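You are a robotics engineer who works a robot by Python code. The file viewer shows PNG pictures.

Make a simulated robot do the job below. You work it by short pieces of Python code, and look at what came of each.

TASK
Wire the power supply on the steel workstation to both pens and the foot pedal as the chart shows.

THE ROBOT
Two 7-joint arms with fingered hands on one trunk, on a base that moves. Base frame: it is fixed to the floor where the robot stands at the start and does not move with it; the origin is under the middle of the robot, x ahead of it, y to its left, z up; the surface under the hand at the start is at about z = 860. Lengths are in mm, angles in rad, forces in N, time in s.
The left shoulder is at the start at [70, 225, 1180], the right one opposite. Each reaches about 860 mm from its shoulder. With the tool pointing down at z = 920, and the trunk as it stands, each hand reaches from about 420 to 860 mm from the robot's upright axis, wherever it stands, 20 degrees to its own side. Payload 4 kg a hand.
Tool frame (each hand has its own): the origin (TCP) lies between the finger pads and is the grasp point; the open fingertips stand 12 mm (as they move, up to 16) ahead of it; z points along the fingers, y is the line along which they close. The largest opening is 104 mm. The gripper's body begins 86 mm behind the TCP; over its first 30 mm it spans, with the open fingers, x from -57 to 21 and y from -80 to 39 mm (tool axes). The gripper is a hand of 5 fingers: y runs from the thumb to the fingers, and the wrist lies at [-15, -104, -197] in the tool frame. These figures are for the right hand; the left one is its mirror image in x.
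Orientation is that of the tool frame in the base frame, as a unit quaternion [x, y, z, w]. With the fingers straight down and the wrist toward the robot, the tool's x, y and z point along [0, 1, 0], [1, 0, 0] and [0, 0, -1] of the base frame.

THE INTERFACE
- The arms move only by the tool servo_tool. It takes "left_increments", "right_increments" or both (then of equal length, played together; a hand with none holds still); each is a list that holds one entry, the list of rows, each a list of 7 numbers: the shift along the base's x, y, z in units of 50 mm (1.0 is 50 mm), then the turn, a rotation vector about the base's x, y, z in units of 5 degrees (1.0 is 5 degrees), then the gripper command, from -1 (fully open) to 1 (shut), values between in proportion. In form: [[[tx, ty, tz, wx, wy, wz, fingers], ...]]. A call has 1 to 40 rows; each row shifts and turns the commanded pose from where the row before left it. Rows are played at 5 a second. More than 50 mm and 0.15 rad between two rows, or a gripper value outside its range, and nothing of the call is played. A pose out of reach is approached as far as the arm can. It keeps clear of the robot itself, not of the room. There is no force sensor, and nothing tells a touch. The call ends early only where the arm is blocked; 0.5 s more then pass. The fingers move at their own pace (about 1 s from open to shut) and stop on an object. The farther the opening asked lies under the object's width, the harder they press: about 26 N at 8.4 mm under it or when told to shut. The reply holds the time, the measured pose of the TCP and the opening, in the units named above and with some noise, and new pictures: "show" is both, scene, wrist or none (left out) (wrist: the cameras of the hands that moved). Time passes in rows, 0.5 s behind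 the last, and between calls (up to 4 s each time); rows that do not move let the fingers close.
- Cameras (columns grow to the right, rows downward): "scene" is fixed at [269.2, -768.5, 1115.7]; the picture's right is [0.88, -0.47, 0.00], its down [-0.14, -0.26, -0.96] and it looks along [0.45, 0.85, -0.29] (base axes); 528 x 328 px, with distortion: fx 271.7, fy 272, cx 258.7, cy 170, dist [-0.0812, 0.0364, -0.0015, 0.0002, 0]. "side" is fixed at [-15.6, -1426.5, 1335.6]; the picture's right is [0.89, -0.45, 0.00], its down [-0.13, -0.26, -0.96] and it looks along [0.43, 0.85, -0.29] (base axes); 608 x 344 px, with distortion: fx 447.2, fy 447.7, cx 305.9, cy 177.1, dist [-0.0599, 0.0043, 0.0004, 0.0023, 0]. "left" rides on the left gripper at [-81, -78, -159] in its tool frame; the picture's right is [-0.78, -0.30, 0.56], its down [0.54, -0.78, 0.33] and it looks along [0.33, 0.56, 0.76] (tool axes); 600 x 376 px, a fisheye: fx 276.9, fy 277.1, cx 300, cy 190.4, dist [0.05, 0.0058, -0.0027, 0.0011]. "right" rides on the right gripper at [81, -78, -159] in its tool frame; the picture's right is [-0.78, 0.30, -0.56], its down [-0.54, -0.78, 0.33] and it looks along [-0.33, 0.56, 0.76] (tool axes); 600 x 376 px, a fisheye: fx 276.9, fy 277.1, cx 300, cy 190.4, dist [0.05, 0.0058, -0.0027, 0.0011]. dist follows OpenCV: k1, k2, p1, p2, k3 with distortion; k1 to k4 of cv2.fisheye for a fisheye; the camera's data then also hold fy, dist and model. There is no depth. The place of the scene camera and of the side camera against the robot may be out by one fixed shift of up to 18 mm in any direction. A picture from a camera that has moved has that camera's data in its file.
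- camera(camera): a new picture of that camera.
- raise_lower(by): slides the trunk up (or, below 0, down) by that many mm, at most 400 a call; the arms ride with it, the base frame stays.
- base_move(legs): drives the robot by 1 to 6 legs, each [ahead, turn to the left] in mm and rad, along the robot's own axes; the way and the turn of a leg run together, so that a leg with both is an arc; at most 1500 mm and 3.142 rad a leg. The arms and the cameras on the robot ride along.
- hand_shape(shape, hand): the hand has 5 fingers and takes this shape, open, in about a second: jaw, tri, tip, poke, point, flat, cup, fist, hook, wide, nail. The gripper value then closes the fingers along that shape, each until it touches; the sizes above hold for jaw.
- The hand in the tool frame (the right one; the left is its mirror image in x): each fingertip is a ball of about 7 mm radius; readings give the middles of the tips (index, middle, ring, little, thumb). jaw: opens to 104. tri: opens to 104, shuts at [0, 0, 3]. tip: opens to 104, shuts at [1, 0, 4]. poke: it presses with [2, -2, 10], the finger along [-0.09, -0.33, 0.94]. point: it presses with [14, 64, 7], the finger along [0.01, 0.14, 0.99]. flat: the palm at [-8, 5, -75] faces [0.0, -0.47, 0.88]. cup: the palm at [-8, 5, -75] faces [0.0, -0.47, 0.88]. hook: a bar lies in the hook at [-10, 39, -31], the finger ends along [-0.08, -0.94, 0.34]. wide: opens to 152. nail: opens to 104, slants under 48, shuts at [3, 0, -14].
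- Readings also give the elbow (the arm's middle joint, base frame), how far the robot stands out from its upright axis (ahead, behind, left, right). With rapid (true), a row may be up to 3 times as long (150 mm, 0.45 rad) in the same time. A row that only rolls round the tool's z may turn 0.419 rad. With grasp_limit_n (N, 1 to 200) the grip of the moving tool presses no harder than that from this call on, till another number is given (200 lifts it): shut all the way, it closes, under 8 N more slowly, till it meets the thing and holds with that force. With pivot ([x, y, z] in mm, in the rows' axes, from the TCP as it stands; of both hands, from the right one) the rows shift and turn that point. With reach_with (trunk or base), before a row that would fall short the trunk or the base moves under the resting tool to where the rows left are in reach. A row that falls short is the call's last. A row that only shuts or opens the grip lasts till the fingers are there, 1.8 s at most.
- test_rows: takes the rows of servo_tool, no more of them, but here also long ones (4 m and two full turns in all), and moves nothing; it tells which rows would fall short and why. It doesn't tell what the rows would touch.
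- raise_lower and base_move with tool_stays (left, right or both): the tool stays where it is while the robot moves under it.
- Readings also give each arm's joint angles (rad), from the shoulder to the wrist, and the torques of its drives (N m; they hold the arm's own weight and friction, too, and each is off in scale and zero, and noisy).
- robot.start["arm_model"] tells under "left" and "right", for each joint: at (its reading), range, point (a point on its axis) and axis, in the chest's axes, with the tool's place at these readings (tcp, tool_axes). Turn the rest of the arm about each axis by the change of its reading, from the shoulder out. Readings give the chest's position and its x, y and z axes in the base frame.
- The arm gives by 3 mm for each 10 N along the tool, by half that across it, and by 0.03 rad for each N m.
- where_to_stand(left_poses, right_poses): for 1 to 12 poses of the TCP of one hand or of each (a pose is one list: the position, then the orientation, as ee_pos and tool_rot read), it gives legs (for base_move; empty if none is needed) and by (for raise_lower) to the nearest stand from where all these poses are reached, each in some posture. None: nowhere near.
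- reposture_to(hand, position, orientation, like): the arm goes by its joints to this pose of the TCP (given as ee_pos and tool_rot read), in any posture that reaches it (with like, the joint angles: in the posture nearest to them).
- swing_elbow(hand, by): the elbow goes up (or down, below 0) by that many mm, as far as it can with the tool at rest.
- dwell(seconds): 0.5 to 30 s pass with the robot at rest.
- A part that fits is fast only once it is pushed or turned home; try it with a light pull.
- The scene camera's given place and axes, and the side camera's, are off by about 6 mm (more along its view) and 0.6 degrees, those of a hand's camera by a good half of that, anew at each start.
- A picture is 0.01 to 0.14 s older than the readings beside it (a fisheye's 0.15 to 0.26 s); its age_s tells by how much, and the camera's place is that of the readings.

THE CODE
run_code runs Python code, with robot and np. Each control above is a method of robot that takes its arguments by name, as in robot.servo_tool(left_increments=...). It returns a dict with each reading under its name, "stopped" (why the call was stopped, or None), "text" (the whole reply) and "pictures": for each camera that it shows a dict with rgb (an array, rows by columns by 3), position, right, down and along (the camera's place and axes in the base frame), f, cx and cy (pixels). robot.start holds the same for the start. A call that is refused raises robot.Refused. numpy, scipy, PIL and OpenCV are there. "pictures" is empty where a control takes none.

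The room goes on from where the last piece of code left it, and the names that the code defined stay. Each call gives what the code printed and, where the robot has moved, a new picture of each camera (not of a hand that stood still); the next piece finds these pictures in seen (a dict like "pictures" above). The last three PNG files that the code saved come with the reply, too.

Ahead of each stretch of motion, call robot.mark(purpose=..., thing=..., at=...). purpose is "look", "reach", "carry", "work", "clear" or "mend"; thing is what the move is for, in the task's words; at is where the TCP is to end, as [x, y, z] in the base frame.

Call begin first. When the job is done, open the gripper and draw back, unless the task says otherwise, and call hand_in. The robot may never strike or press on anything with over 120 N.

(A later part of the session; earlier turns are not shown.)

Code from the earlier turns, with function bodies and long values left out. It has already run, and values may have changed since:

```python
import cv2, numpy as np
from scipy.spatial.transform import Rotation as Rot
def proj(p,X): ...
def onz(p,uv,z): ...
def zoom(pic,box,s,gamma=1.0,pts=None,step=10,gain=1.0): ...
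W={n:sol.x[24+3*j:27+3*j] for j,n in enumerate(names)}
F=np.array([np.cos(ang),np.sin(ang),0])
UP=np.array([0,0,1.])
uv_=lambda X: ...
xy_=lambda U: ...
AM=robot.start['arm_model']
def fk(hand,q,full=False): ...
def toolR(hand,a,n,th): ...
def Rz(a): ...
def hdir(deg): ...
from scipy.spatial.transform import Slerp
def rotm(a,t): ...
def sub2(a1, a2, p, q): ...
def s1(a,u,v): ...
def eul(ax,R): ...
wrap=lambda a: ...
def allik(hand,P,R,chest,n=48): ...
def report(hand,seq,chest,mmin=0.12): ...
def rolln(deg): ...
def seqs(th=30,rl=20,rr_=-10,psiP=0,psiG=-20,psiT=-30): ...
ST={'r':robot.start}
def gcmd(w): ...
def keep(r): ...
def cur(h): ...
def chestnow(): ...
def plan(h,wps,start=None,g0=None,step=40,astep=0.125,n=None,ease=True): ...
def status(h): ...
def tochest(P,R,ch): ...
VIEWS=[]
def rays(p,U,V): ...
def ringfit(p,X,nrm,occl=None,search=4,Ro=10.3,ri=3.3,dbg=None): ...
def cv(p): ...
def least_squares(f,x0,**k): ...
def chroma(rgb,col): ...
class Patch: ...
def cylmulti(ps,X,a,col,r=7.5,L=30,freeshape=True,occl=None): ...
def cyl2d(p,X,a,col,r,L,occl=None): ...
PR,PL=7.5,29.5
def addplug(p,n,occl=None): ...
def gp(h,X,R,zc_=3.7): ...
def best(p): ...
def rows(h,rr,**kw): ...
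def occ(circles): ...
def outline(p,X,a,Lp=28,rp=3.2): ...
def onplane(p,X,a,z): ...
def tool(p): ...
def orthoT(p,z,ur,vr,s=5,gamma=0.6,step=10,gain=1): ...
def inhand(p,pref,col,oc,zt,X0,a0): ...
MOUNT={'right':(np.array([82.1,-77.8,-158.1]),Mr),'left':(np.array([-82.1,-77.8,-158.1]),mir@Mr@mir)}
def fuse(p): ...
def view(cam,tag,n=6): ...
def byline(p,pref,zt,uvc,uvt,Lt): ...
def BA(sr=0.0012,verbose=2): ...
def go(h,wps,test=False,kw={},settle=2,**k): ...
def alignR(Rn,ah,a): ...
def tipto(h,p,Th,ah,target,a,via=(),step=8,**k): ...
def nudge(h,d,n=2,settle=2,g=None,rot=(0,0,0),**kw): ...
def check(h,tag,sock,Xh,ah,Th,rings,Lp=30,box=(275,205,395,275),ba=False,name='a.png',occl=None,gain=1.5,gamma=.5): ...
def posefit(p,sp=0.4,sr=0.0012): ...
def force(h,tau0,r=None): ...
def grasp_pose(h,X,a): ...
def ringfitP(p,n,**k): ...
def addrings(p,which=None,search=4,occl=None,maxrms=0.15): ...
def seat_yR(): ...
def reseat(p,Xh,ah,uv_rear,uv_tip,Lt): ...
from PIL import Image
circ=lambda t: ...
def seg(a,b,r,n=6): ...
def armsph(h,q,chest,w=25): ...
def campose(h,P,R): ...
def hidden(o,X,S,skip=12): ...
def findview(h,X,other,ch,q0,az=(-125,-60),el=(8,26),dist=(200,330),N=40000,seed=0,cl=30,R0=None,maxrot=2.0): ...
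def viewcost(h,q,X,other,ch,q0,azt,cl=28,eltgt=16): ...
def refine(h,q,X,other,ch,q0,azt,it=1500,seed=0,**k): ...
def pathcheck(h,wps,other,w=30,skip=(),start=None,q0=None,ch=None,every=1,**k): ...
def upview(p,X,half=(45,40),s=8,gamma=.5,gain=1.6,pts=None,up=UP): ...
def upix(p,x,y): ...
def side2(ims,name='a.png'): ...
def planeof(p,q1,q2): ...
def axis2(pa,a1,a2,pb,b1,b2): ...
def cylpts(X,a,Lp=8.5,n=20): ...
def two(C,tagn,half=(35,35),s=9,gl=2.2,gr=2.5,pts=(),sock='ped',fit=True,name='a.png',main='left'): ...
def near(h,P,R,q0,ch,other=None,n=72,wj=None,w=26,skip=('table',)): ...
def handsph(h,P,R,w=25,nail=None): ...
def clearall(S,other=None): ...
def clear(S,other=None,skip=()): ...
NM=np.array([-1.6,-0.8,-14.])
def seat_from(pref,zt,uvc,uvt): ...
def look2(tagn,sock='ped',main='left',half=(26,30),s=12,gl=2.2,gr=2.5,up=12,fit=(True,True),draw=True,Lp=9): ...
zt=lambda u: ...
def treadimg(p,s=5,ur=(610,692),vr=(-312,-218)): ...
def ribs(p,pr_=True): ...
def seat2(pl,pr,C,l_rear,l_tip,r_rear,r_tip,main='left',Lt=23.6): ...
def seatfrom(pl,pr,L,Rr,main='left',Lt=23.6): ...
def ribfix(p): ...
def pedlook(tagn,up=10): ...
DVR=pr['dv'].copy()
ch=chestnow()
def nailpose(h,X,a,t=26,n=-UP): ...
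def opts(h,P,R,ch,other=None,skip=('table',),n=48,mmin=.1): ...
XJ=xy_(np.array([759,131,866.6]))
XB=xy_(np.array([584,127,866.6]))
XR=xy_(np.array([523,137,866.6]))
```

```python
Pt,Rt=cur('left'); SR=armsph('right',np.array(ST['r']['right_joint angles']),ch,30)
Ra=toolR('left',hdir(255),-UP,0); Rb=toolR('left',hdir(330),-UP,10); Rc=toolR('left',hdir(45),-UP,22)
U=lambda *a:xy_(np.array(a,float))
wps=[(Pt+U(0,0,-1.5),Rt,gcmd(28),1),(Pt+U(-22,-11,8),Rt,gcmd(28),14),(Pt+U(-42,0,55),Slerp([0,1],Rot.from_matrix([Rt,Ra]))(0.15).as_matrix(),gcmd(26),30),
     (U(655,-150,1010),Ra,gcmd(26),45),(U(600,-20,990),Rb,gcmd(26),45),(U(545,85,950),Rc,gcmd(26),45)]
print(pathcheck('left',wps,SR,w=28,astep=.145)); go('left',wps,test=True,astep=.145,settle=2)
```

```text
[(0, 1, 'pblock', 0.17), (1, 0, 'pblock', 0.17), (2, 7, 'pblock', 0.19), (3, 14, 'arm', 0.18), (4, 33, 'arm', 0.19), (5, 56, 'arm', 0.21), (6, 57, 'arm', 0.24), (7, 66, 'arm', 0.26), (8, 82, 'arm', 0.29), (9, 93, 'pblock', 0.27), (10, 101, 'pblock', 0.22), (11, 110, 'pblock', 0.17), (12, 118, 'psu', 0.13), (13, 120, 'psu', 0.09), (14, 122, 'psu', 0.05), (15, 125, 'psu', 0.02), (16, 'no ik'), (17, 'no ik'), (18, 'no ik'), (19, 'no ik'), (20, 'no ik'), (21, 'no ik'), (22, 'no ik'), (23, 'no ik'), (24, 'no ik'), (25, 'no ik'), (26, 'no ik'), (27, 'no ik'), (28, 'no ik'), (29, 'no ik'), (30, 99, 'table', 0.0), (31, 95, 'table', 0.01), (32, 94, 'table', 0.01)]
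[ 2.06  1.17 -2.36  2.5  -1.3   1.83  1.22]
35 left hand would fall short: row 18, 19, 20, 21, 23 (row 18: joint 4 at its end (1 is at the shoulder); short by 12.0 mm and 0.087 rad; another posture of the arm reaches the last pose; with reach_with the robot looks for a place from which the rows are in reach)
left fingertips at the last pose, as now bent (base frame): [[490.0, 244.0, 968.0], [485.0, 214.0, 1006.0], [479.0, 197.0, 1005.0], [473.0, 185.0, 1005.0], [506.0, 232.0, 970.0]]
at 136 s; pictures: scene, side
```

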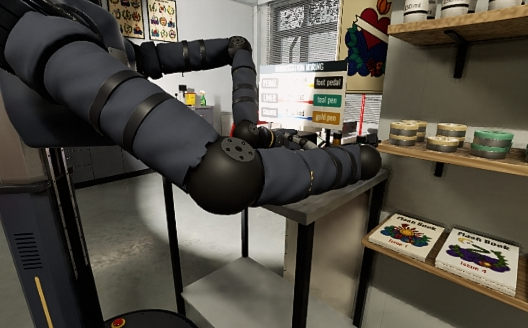

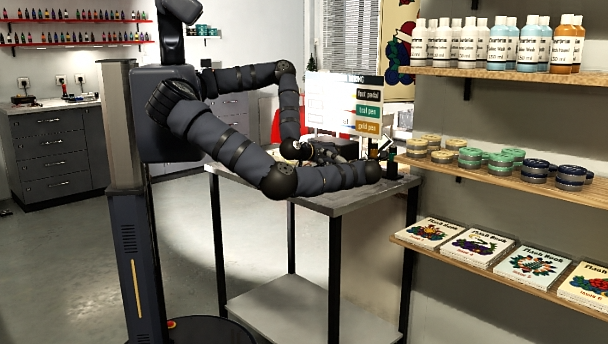

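```python
def fkw(h,q,ch):
    P,R=fk(h,q); return Rz(ch[3])@P+ch[:3],Rz(ch[3])@R
def bestq(h,P,R,q0,ch,other=None,skip=('table',),wq=.08,sg=None):
    o=[x for x in allik(h,P,R,ch,72) if np.sign(x[1][5])==(sg or np.sign(q0[5]))]
    return max(o,key=lambda x:min(x[0],.35)-wq*np.linalg.norm(x[1]-q0)+min(clear(armsph(h,x[1],ch,12),other,skip)[0],30)/100)[1]
qL=np.array(ST['r']['left_joint angles'])
w3=wps[:3]; q1=bestq('left',w3[2][0],w3[2][1],qL,ch,SR)
Ph,Rh=nailpose('left',XR+UP*45,hdir(90)); q2=bestq('left',Ph,Rh,q1,ch,SR); print(q1.round(2),q2.round(2))
for s in np.linspace(0,1,11):
    q=q1+(q2-q1)*s; P,R=fkw('left',q,ch); cp=campose('left',P,R); H=handsph('left',P,R,26)
    print(round(s,1),uv_(P).round(),'z',uv_(R[:,2]).round(2),'hd',round(np.degrees(np.arctan2(*uv_(-R[:,0])[1::-1]))%360),[int(v) for v in clear(armsph('left',q,ch,26),SR)[:1]],clear(armsph('left',q,ch,26),SR)[1],[(proj(cp,X_).round().tolist(),int(np.linalg.norm(X_-cp['position'])),int(hidden(cp['position'],X_,H))) for X_ in (XR,XB,XJ)])
```

```text
[ 1.91  0.14 -2.3   2.   -2.31  1.77 -1.75] [ 1.16  1.59 -1.6   2.3  -1.31  1.77  1.5 ]
0.0 [ 681. -261.  965.] z [ 0.68  0.51 -0.53] hd 229 [48] arm [([476.0, 582.0], 466, 93), ([456.0, 537.0], 464, 87), ([406.0, 439.0], 529, 50)]
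0.1 [ 670. -224.  927.] z [ 0.41  0.5  -0.77] hd 247 [30] pblock [([338.0, 524.0], 475, 43), ([325.0, 483.0], 470, 39), ([293.0, 385.0], 529, 28)]
0.2 [ 656. -190.  898.] z [ 0.15  0.39 -0.91] hd 265 [16] pblock [([241.0, 450.0], 472, 20), ([234.0, 410.0], 463, 15), ([217.0, 307.0], 511, -4)]
0.3 [ 643. -157.  877.] z [-0.04  0.23 -0.97] hd 285 [21] table [([177.0, 367.0], 456, -3), ([177.0, 327.0], 441, -4), ([178.0, 216.0], 474, -15)]
0.4 [ 632. -123.  863.] z [-0.13  0.05 -0.99] hd 308 [5] table [([145.0, 282.0], 425, -16), ([153.0, 241.0], 403, -22), ([180.0, 119.0], 419, 10)]
0.5 [621. -84. 854.] z [-0.12 -0.08 -0.99] hd 332 [-4] table [([144.0, 203.0], 381, -12), ([163.0, 164.0], 352, -5), ([229.0, 32.0], 352, 49)]
0.6 [610. -42. 851.] z [-0.05 -0.13 -0.99] hd 357 [-7] table [([173.0, 141.0], 330, 1), ([206.0, 108.0], 294, 11), ([334.0, -21.0], 282, 73)]
0.7 [596.   5. 852.] z [ 0.03 -0.09 -1.  ] hd 22 [-5] table [([225.0, 110.0], 279, 10), ([275.0, 95.0], 239, 32), ([488.0, 14.0], 224, 101)]
0.8 [577.  53. 861.] z [ 0.09  0.04 -0.99] hd 45 [4] table [([283.0, 127.0], 238, 20), ([343.0, 146.0], 201, 48), ([608.0, 192.0], 199, 108)]
0.9 [552. 100. 876.] z [ 0.09  0.23 -0.97] hd 68 [20] table [([317.0, 189.0], 218, 19), ([364.0, 248.0], 192, 31), ([565.0, 423.0], 219, 93)]
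1.0 [521. 141. 899.] z [-0.    0.44 -0.9 ] hd 90 [43] table [([304.0, 261.0], 224, -5), ([316.0, 339.0], 212, 11), ([400.0, 550.0], 265, 50)]
at 136 s; pictures: none, as the robot has not moved
```

```python
wps=list(w3)
for s,z,du in ((.15,972,5),(.3,968,15),(.45,960,22),(.6,950,20),(.74,935,10)):
    P,R=fkw('left',q1+(q2-q1)*s,ch); P[2]=z; wps.append((P+F*du,R,gcmd(26),45))
print(pathcheck('left',wps,SR,w=28,astep=.145)); go('left',wps,test=True,astep=.145,settle=2)
cp=campose('left',*wps[-1][:2]); print([proj(cp,X_).round() for X_ in (XR,XB,XJ)])
```

```text
[(0, 1, 'pblock', 0.17), (1, 0, 'pblock', 0.17), (2, 7, 'pblock', 0.19), (3, 15, 'arm', 0.18), (4, 33, 'arm', 0.19), (5, 53, 'arm', 0.19), (6, 44, 'arm', 0.22), (7, 38, 'arm', 0.2), (8, 38, 'arm', 0.24), (9, 46, 'arm', 0.23), (10, 53, 'arm', 0.25), (11, 63, 'arm', 0.26), (12, 77, 'arm', 0.29), (13, 86, 'psu', 0.32), (14, 86, 'psu', 0.34), (15, 87, 'psu', 0.34), (16, 89, 'psu', 0.33), (17, 93, 'psu', 0.31), (18, 97, 'psu', 0.29), (19, 100, 'table', 0.27), (20, 98, 'table', 0.25), (21, 95, 'table', 0.23), (22, 93, 'table', 0.2), (23, 90, 'table', 0.28), (24, 87, 'table', 0.26), (25, 84, 'table', 0.23), (26, 81, 'table', 0.2), (27, 78, 'table', 0.16), (28, 77, 'table', 0.15)]
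[ 2.16  1.13 -2.42  2.27 -1.27  1.68  0.59]
31 every row is in reach
left fingertips at the last pose, as now bent (base frame): [[563.0, 208.0, 951.0], [559.0, 193.0, 998.0], [549.0, 179.0, 1003.0], [541.0, 170.0, 1008.0], [576.0, 193.0, 956.0]]
[array([287., 147.]), array([335., 150.]), array([517., 130.])]
at 136 s; pictures: scene, side
```

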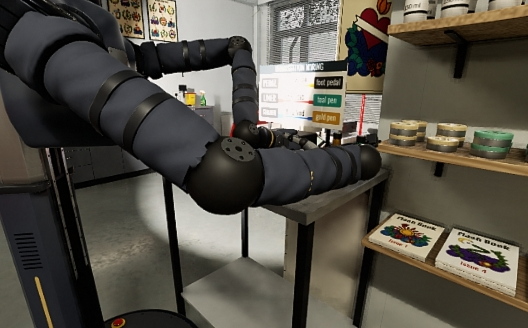

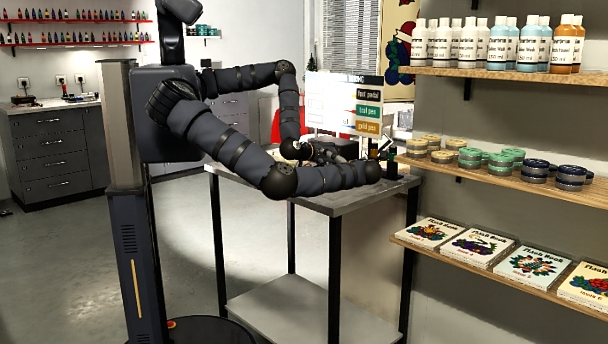

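```python
robot.mark(purpose='clear',thing='yellow cord plug, seated in the foot pedal',at=[float(x) for x in wps[2][0]])
rows('left',[[0,0,-2/50,0,0,0,gcmd(27)],[0]*6+[gcmd(27)]])
print(ST['r']['left_fingertips'])
if ST['r']['left_grip_width']>20:
    go('left',wps[1:3],settle=0,astep=.145,ease=False)
    robot.mark(purpose='reach',thing='red cord plug for the teal pen',at=[float(x) for x in XR])
    go('left',wps[3:],settle=3,astep=.145)
    pl=view('left','leftpart',10); pr=view('right','after_ped',12)
    Image.fromarray(np.clip(pl['rgb']*1.2,0,255).astype(np.uint8)).resize((1200,752),Image.BICUBIC).save('a.png')
    pr['dv']=DVR.copy(); upview(pr,W['ped']+U(15,0,25),(60,50),10,gain=2,pts=[W['ped']]).save('b.png')
```

```text
left uv [ 723.82 -258.48  912.8 ] w 21.2 q [ 1.75  0.12 -2.42  1.85 -2.54  1.75 -1.88] elb [ 633. -101. 1226.] chest z 1182.6 t 136.7
[[-2.7, 15.9, -14.0], [8.5, -2.4, -57.1], [24.7, -4.9, -63.2], [37.4, -6.0, -70.3], [-2.1, -19.9, -15.1]]
left uv [ 680.25 -262.9   961.5 ] w 26.3 q [ 1.84  0.19 -2.22  1.99 -2.39  1.83 -1.82] elb [ 638.  -81. 1252.] chest z 1179.8 t 138.0
  miss [-0.58 -2.22 -3.5 ] [-0.42  0.   -0.27]
left uv [599.96  25.28 936.9 ] w 26.3 q [ 1.94  1.21 -2.15  2.27 -1.32  1.79  0.62] elb [ 628.  240. 1223.] chest z 1185.1 t 143.4
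  miss [0.81 1.21 1.9 ] [-0.35 -0.26 -0.22]
at 143 s; pictures: scene, left, side, a.png, b.png
```

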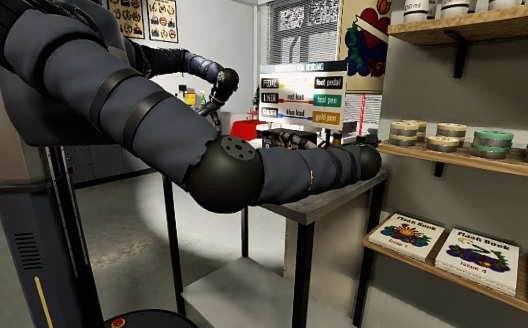

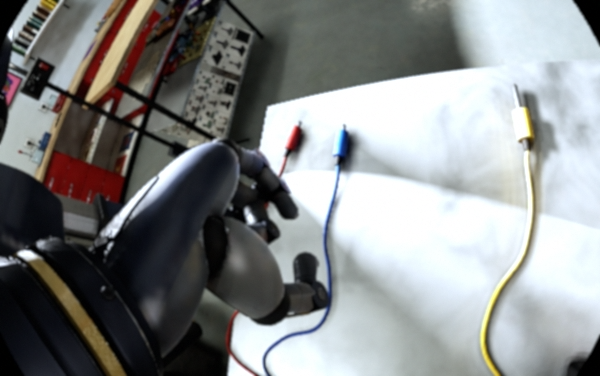

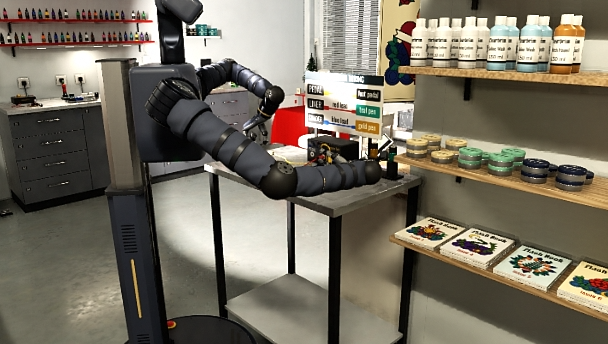

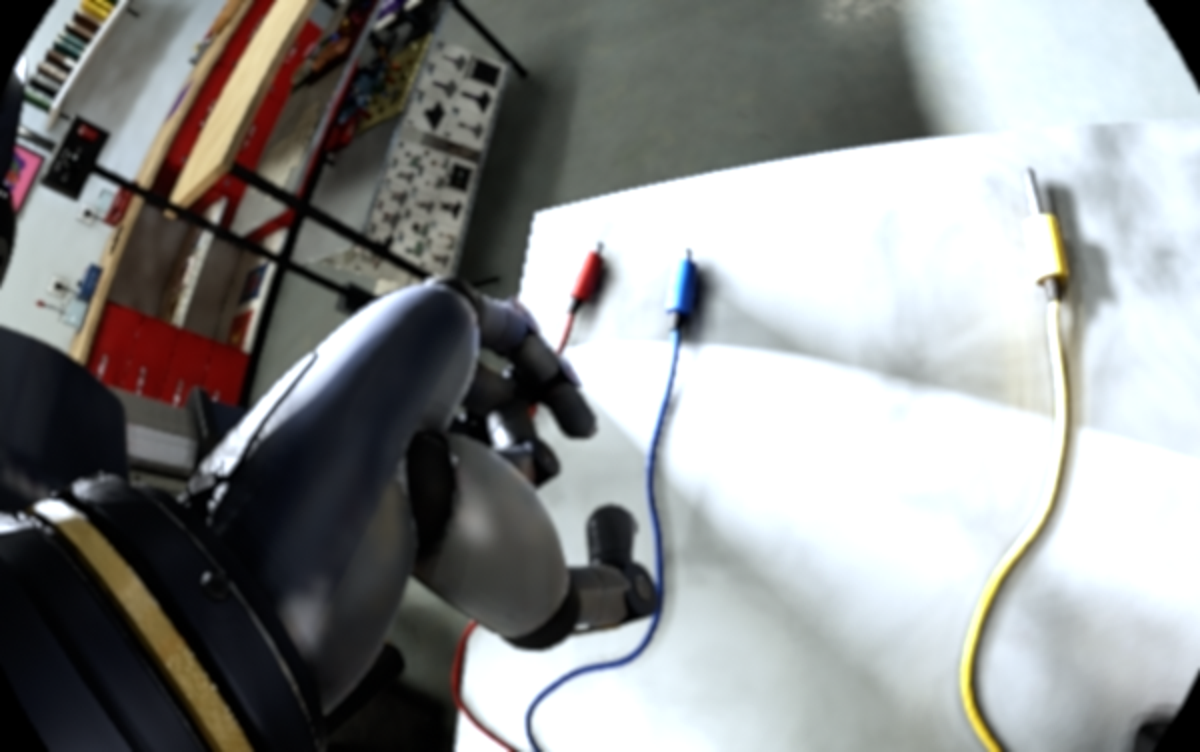

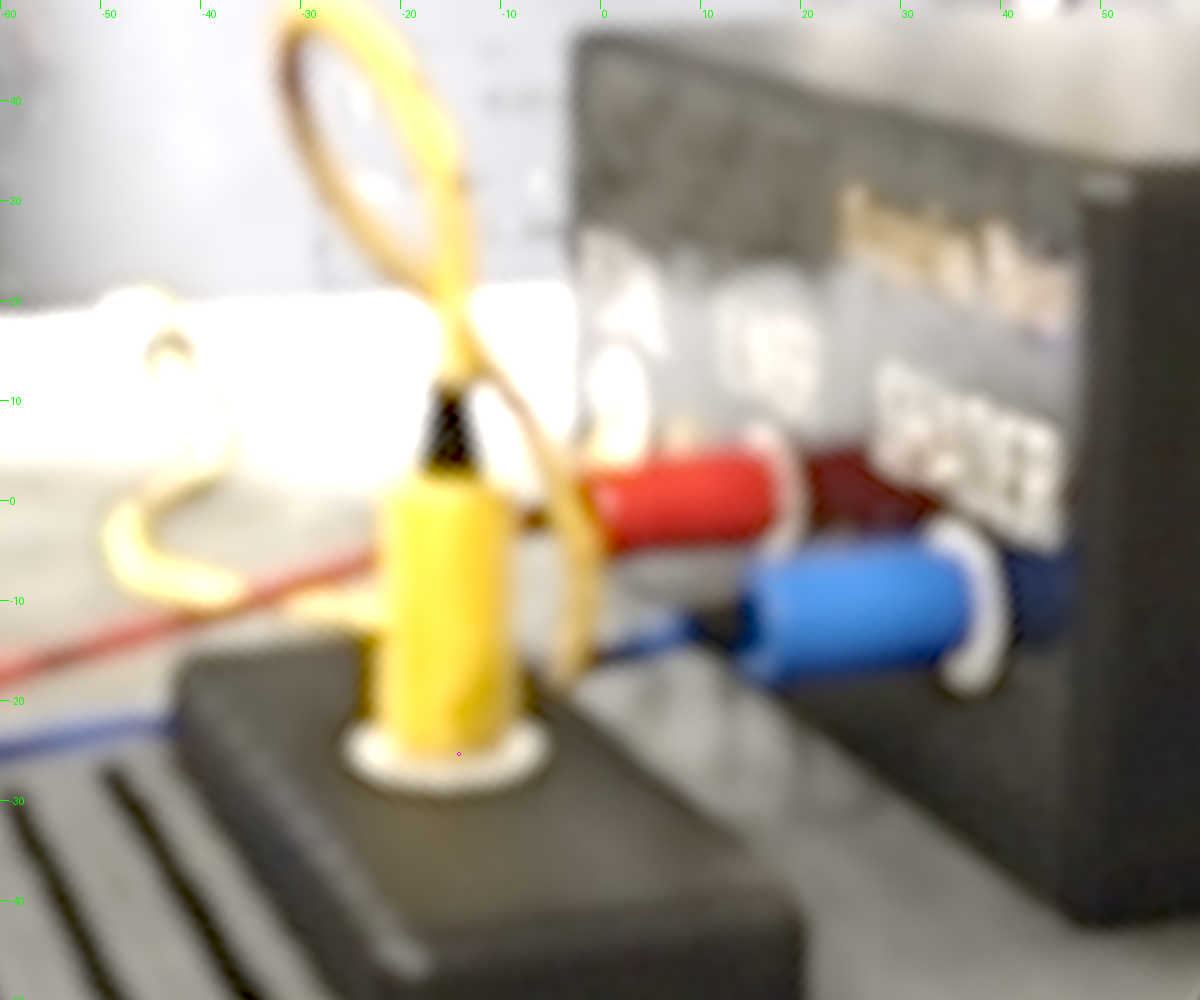

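```python
pc=cv(pl)
orthoT(pc,866.6,(470,630),(80,190),s=7,gamma=1.3).save('a.png')
orthoT(pc,866.6,(700,820),(60,200),s=6,gamma=2).save('b.png')
orthoT(pc,862,(440,900),(-260,220),s=2,gamma=1.5,step=20).save('c.png')
PLUG={}
for n,uv,hd in (('rR',(294.5,138),105),('bR',(341.5,143),90),('yJ',(524,123),80)):
    X0=onz(pc,uv,866.6)
    try:
        uvc,e,(Xf,af,_,_)=cyl2d(pl,X0,hdir(hd),n[0],7.2,PL); Xf=onz(pc,uvc,866.6); B=onz(pc,proj(pc,Xf+af*10),866.6); af=(B-Xf)/np.linalg.norm(B-Xf)
        PLUG[n]=(Xf,af); print(n,uv_(X0).round(1),uv_(Xf).round(1),round(np.degrees(np.arctan2(*uv_(af)[1::-1])),1),round(e,3))
    except Exception as ex: print(n,ex)
```

```text
rR [528.  147.6 866.6] [528.8 144.  866.6] 77.0 0.066
bR [587.6 133.4 866.6] [586.8 131.3 866.6] 87.1 0.068
yJ [763.6 136.8 866.6] [761.7 134.2 866.6] 88.3 0.1
at 143 s; pictures: a.png, b.png, c.png
```

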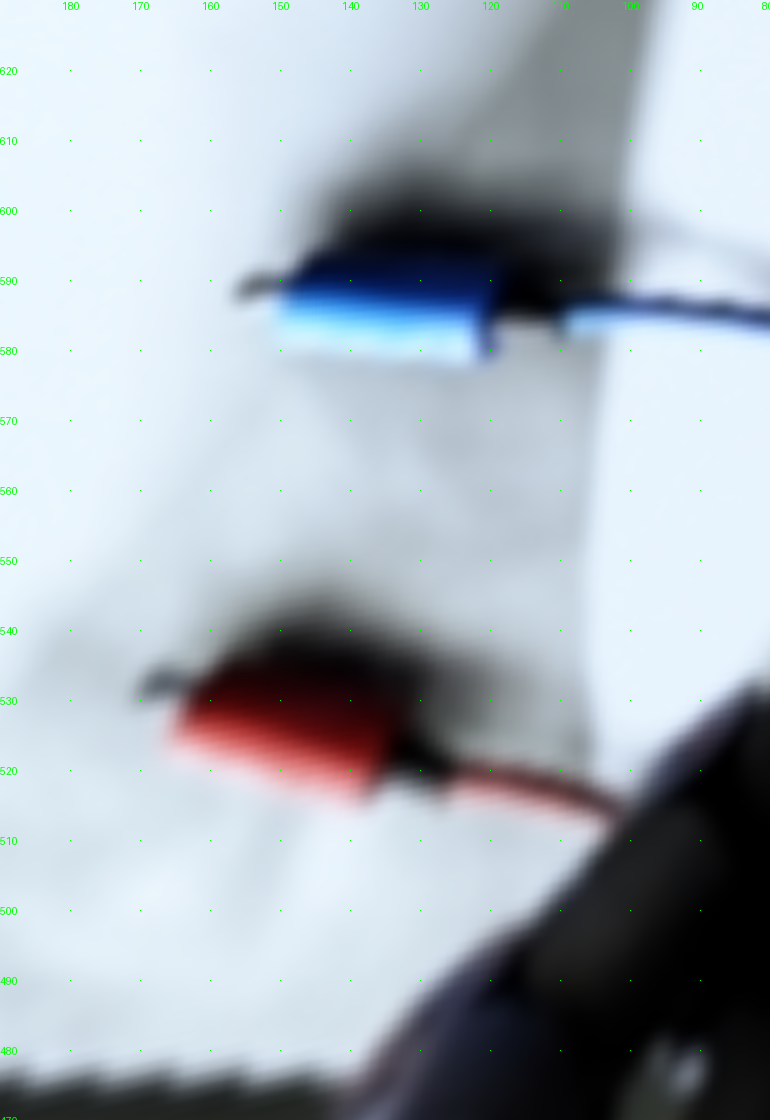

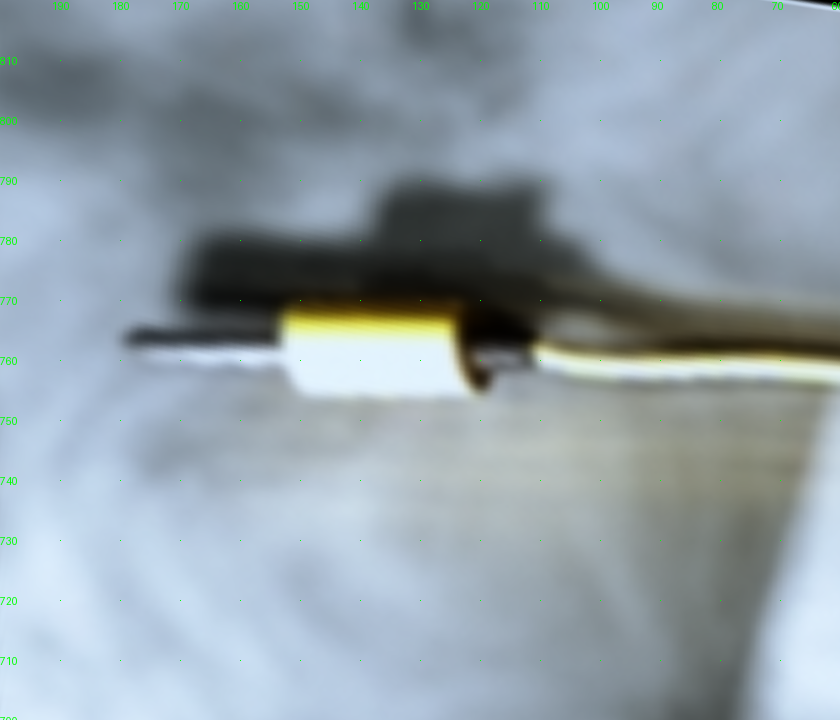

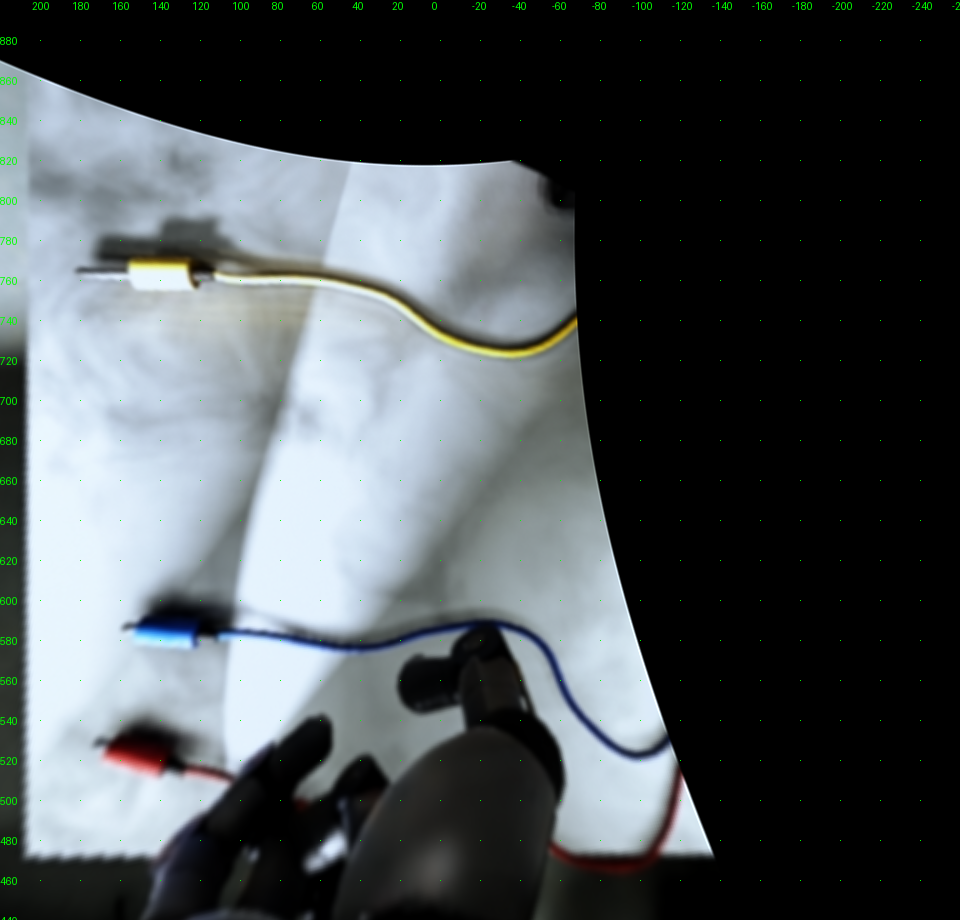

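```python
XR=U(526,148,866.6); ch=chestnow(); qL=np.array(ST['r']['left_joint angles']); SR=armsph('right',np.array(ST['r']['right_joint angles']),ch,30)
TN=29
Pg,Rg=nailpose('left',XR,hdir(73),TN); q=bestq('left',Pg,Rg,qL,ch); print(q.round(2),uv_(Pg))
for pen in ('teal','gold'):
  for psi in (-50,-40,-30):
    P,R=nailpose('left',W[pen]+UP*14,-UP,TN-2,hdir(psi)); q_=bestq('left',P,R,np.array([1,.5,-.8,1.2,-1.8,1.1,1.]),ch,None,skip=('table',pen)); m=AM['left']; lo,hi=np.array(m['range']).T
    print(pen,psi,q_.round(2),round(np.min(np.minimum(q_-lo,hi-q_)),2),{k:int(v) for k,v in clearall(armsph('left',q_,ch,10),SR).items() if v<50},'cam',uv_(P+R@MOUNT['left'][0]).round())
Ph=Pg+UP*26
Rm=Slerp([0,1],Rot.from_matrix([cur('left')[1],Rg]))(.7).as_matrix()
wps=[(U(552,112,905),Rm,gcmd(25),40),(Ph,Rg,gcmd(25),30)]
print(pathcheck('left',wps,SR)); go('left',wps,test=True)
```

```text
[ 1.37  1.42 -2.03  2.3  -1.55  1.74  1.41] [525.97 153.03 854.85]
teal -50 [ 1.01  0.31 -0.58  0.97 -1.63  0.91  0.96] 0.71 {'psu': 12, 'chart': 31, 'gold': 22, 'teal': 3} cam [ 807. -260.  982.]
teal -40 [ 0.95  0.33 -0.61  1.13 -1.87  0.76  1.28] 0.73 {'psu': 23, 'gold': 22, 'teal': 3} cam [ 777. -271.  982.]
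teal -30 [ 0.89  0.28 -0.57  1.23 -2.24  0.73  1.61] 0.62 {'psu': 49, 'shelf': 48, 'gold': 22, 'teal': 3} cam [ 749. -287.  982.]
gold -50 [ 0.86  0.5  -0.49  1.24 -1.59  0.97  1.02] 0.9 {'psu': 8, 'chart': 30, 'gold': 3} cam [ 806. -176.  982.]
gold -40 [ 0.84  0.56 -0.6   1.38 -1.77  0.78  1.32] 0.96 {'psu': 15, 'chart': 36, 'gold': 3} cam [ 777. -187.  982.]
gold -30 [ 0.74  0.46 -0.47  1.49 -2.16  0.81  1.6 ] 0.7 {'psu': 35, 'chart': 42, 'gold': 3, 'teal': 45} cam [ 749. -203.  982.]
[(0, 76, 'table', 0.23), (1, 71, 'table', 0.21), (2, 65, 'table', 0.19), (3, 60, 'table', 0.18), (4, 54, 'table', 0.17), (5, 47, 'table', 0.16), (6, 36, 'table', 0.16), (7, 28, 'table', 0.16), (8, 24, 'table', 0.16)]
[ 1.2   1.47 -1.76  2.35 -1.51  1.84  1.42]
11 every row is in reach
left fingertips at the last pose, as now bent (base frame): [[438.0, 294.0, 895.0], [461.0, 270.0, 919.0], [465.0, 250.0, 919.0], [466.0, 237.0, 918.0], [479.0, 294.0, 896.0]]
at 143 s; pictures: scene, side
```

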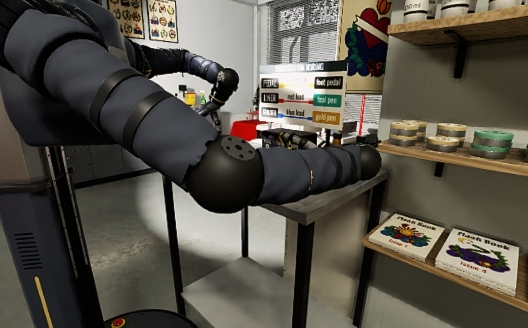

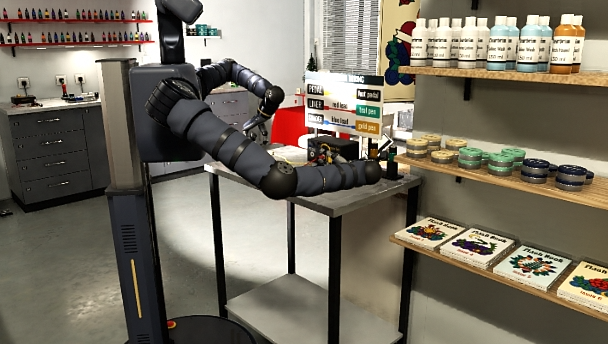

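```python
go('left',wps,settle=3)
pl=view('left','pre_rR',10); Pt,Rt=tool(pl); pc=cv(pl)
def measure(p,n,X0,a0,z=866.4):
    pc=cv(p); uvc,e,(Xf,af,_,_)=cyl2d(p,X0,a0,n[0],7.1,PL); Xf2=onz(pc,uvc,z); A=onz(pc,proj(pc,Xf-af*10),z); B=onz(pc,proj(pc,Xf+af*10),z); af=(B-A)/np.linalg.norm(B-A)
    print(n,uv_(Xf2).round(1),'heading',round(np.degrees(np.arctan2(*uv_(af)[1::-1])),1),'err',round(e,3)); return Xf2,af
Xr,ar=measure(pl,'rR',XR,hdir(73)); c=proj(pc,Xr)
zoom(pl,(c[0]-55,c[1]-45,c[0]+55,c[1]+45),10,.8,gain=1,pts=outline(pc,Xr,ar,8.5)).save('a.png')
```

```text
left uv [523.46 154.29 883.6 ] w 25.4 q [ 1.75  1.46 -2.32  2.36 -1.47  1.79  1.41] elb [ 581.  305. 1176.] chest z 1180.4 t 145.9
  miss [-2.51  1.27  2.75] [-0.06  0.37  0.1 ]
rR [527.5 146.7 866.4] heading 63.1 err 0.146
at 146 s; pictures: scene, left, side, a.png
```

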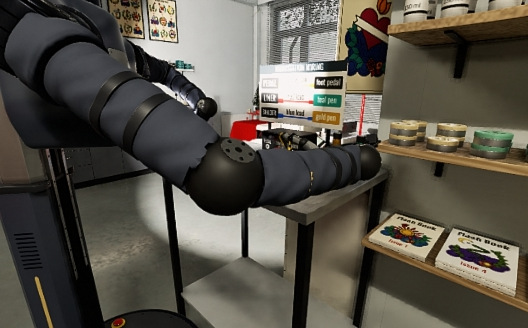

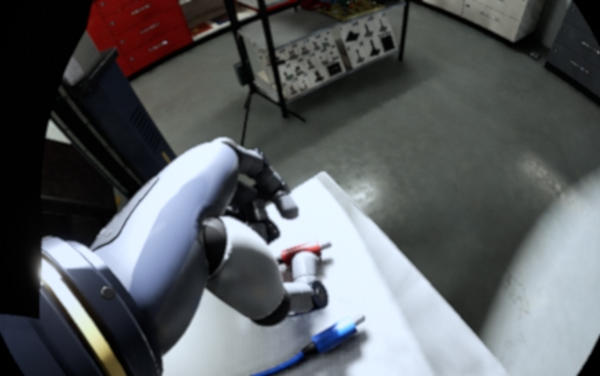

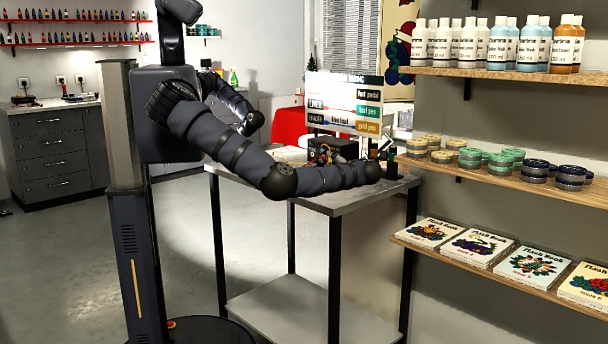

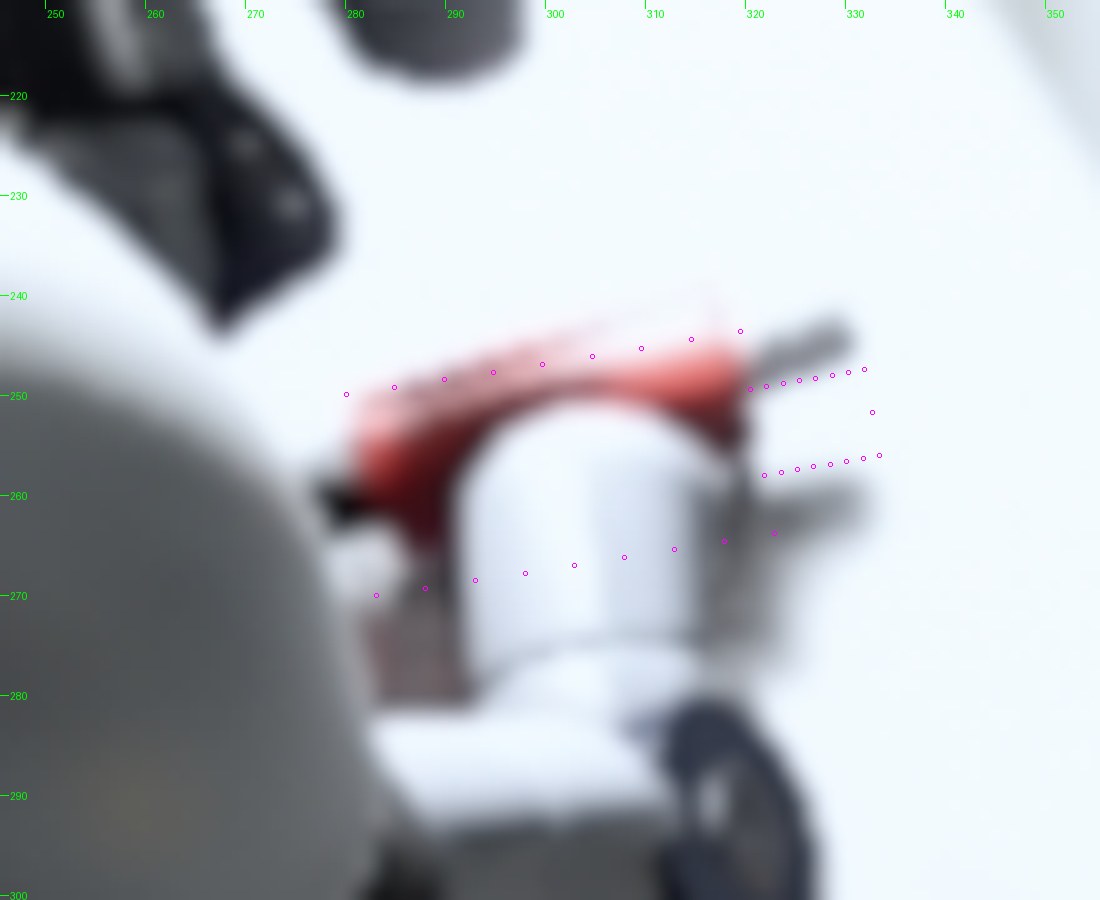

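```python
def ends(p,uvr,uvt,z=866.4,Lt=23.6):
    pc=cv(p); A=onz(pc,uvr,z); B=onz(pc,uvt,z); a=(B-A)/np.linalg.norm(B-A); X=(A+a*14.75+B-a*Lt)/2
    print(uv_(X).round(1),'heading',round(np.degrees(np.arctan2(*uv_(a)[1::-1])),1),'len',np.linalg.norm(B-A).round(1)); return X,a
Xr,ar=ends(pl,(282.3,259.2),(330.6,243.5))
hd=np.degrees(np.arctan2(*uv_(ar)[1::-1])); print(np.degrees(np.arctan2(*uv_(onz(pc,(317,239),866.4)-onz(pc,(281,250),866.4))[1::-1])))
Rg=toolR('left',ar,-UP,TN); Pg=Xr-ar*1.0+UP*(871.0-Xr[2])-Rg@NM
go('left',[(Pg+UP*6,Rg,gcmd(25),14),(Pg,Rg,gcmd(25),5)],start=(Pt,Rt),settle=3)
pl=view('left','at_rR',10); Pt,Rt=tool(pl); pc=cv(pl); tau0=np.array(ST['r']['left_joint torques']); print('mid',uv_(Pt+Rt@NM))
zoom(pl,(250,190,360,285),10,.8,gain=1,pts=list(outline(pc,Xr,ar,8.5))+[proj(pc,Pt+Rt@NM)]).save('a.png')
```

```text
[524.9 148.  866.4] heading 72.6 len 37.6
71.7069626074309
left uv [526.21 151.99 858.3 ] w 25.4 q [ 1.67  1.41 -2.31  2.32 -1.52  1.72  1.42] elb [ 595.  291. 1172.] chest z 1177.9 t 147.6
  miss [ 0.74 -0.48  0.32] [ 0.24 -0.07  0.14]
mid [525.56 146.1  870.44]
at 148 s; pictures: scene, left, side, a.png
```

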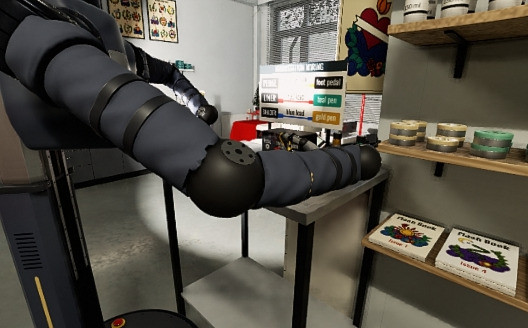

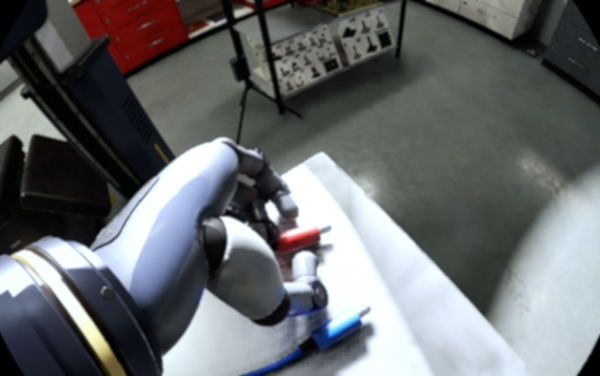

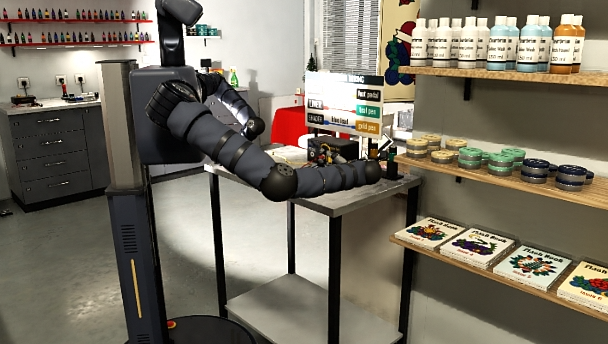

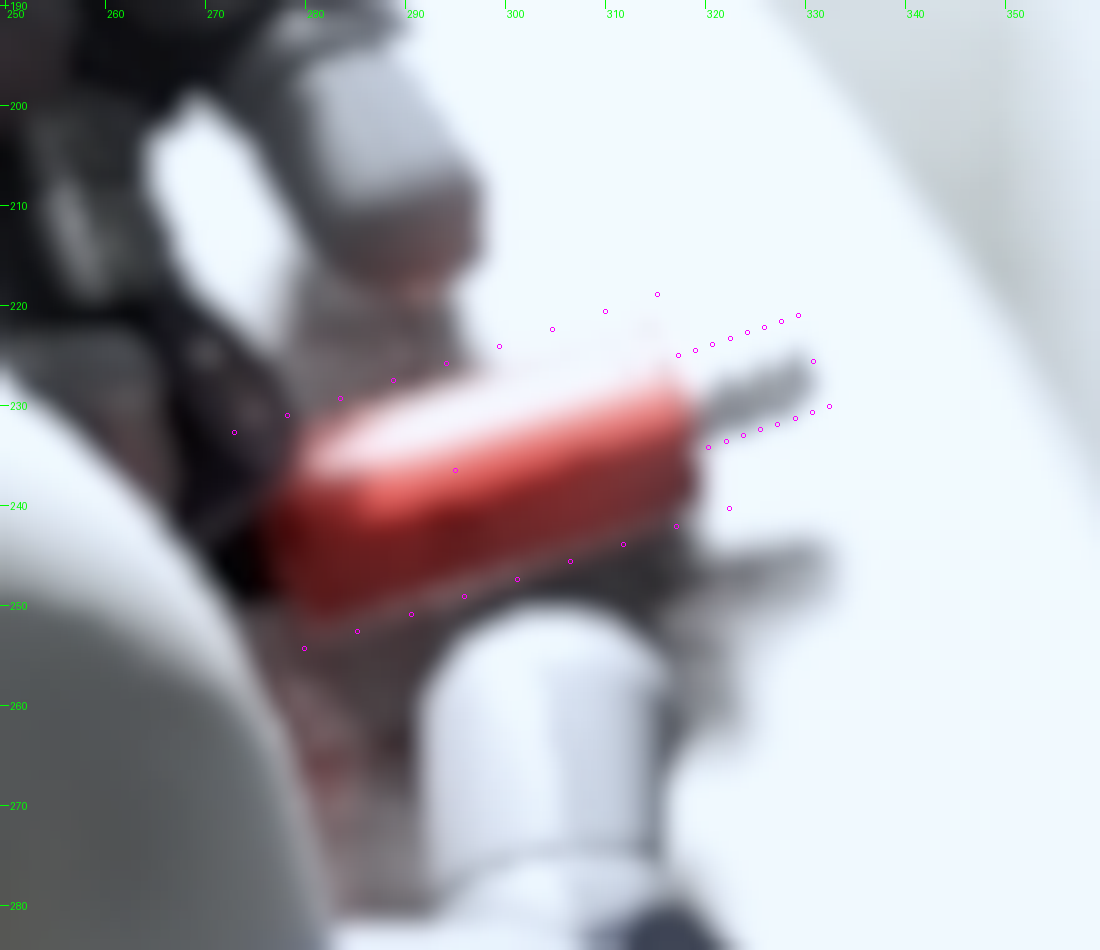

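```python
nudge('left',[0,0,-4.8],n=2,settle=2); print(force('left',tau0))
pl=view('left','at_rR2',8); Pt,Rt=tool(pl); print('mid',uv_(Pt+Rt@NM))
```

```text
left uv [525.4 151.4 854.2] w 25.5 q [ 1.66  1.4  -2.31  2.32 -1.52  1.71  1.42] elb [ 592.  287. 1169.] chest z 1177.9 t 148.9
[-1.06  0.87 -6.68]
mid [525.51 144.65 867.33]
at 149 s; pictures: scene, left, side
```

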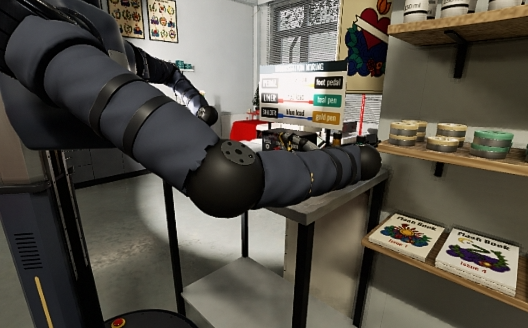

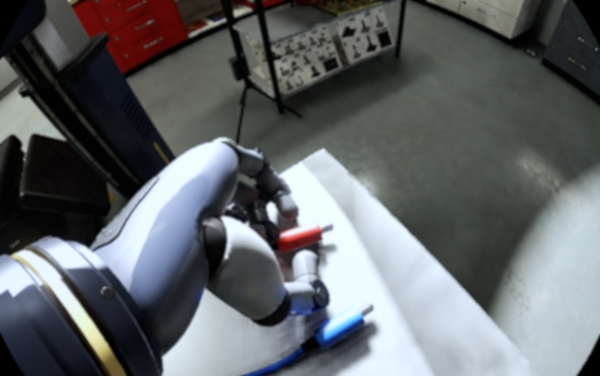

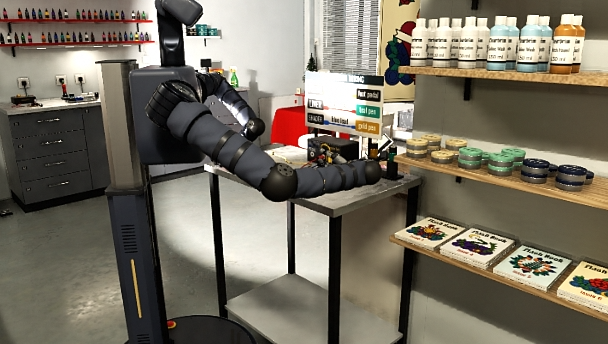

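```python
rows('left',[[0,0,1/50,0,0,0,gcmd(25)],[0]*6+[1],[0]*6+[1]],grasp_limit_n=5); print(force('left',tau0))
pl=view('left','hold_rR',10); phold=pl; Pt,Rt=tool(pl); pc=cv(pl)
tp=[Pt+Rt@t for t in pl['tips'][[0,4]]]; print(pl['tips'][[0,4]],[uv_(t) for t in tp],np.linalg.norm(tp[0]-tp[1]))
zoom(pl,(250,190,360,285),10,.8,gain=1,pts=list(outline(pc,Xr,ar,8.5))).save('a.png')
```

```text
left uv [525.54 152.2  856.  ] w 11.3 q [ 1.66  1.4  -2.32  2.32 -1.52  1.71  1.42] elb [ 592.  287. 1169.] chest z 1178.9 t 150.0
[-0.27  0.31 -6.32]
[[ -2.7  10.7 -12.7]
 [ -3.1 -15.  -15.5]] [array([514.83, 150.15, 867.71]), array([539.06, 141.5 , 870.3 ])] 25.85517356352498
at 150 s; pictures: scene, left, side, a.png
```

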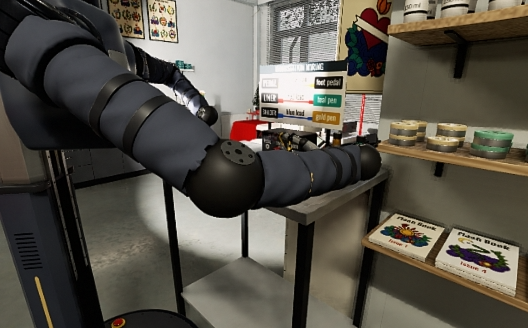

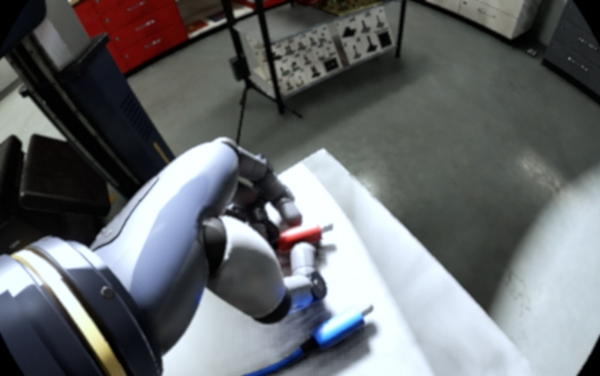

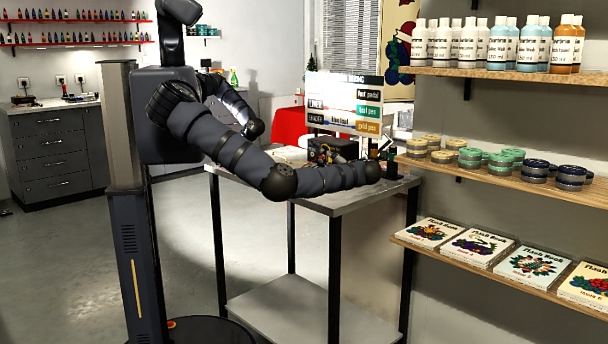

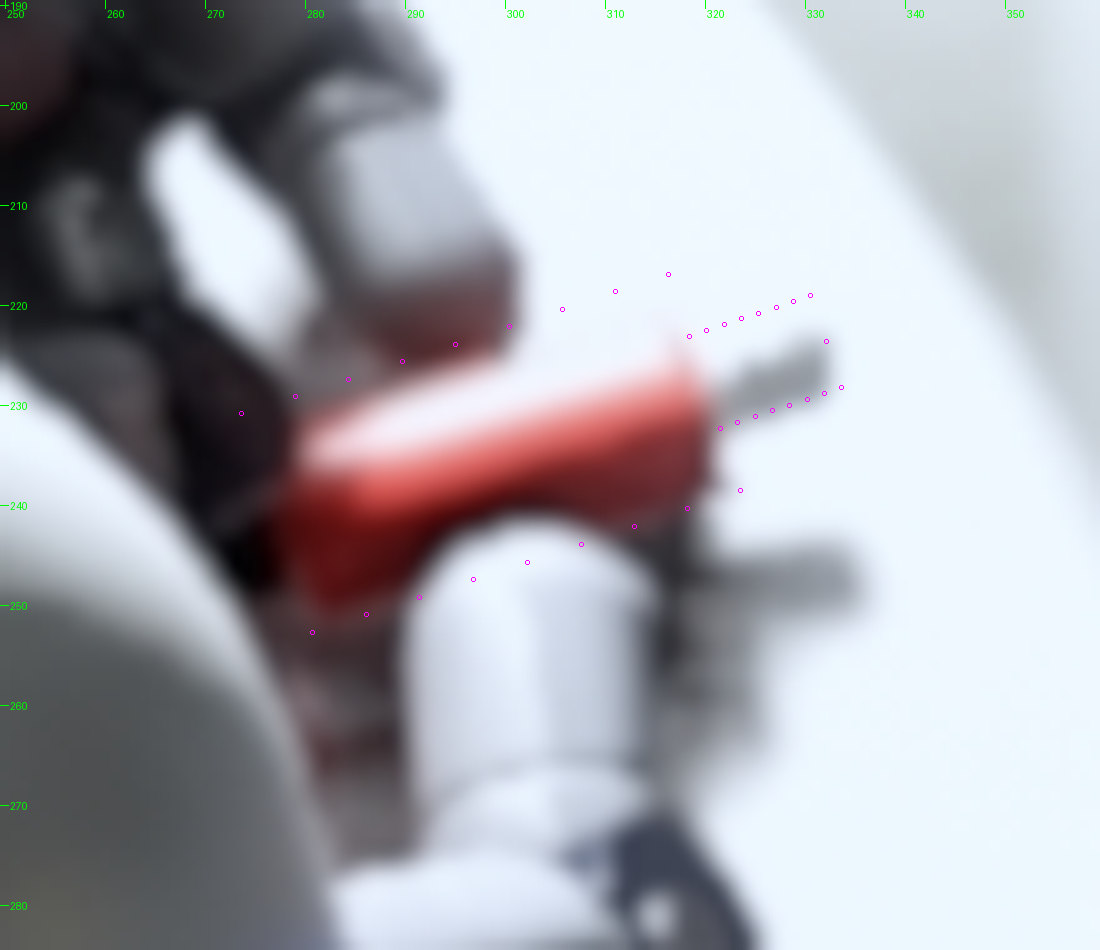

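```python
Pq,Rq=nailpose('left',W['teal']+UP*36,-UP,27,hdir(-35))
robot.mark(purpose='carry',thing='red cord plug to the teal pen',at=[float(x) for x in Pq])
nudge('left',[0,0,12],n=2,settle=0)
nudge('left',[6,-2,16],n=2,settle=3,grasp_limit_n=18)
pl=view('left','lift_rR',12); Pt,Rt=tool(pl); print(pl['tips'][[0,4]])
old=[v for v in VIEWS if v['tag']=='nail6'][0]
side2([zoom(pl,(260,195,345,285),8,.9,gain=1.0),zoom(old,(260,195,345,285),8,.55,gain=1.3)])
```

```text
left uv [524.47 152.11 866.3 ] w 7.7 q [ 1.68  1.43 -2.29  2.34 -1.5   1.75  1.42] elb [ 589.  293. 1170.] chest z 1178.9 t 150.9
left uv [531.98 150.35 880.6 ] w 7.1 q [ 1.71  1.45 -2.26  2.35 -1.46  1.81  1.41] elb [ 585.  298. 1175.] chest z 1175.8 t 152.0
[[ -3.3   9.1 -13.8]
 [ -2.2 -13.  -14.1]]
at 152 s; pictures: scene, left, side, a.png
```

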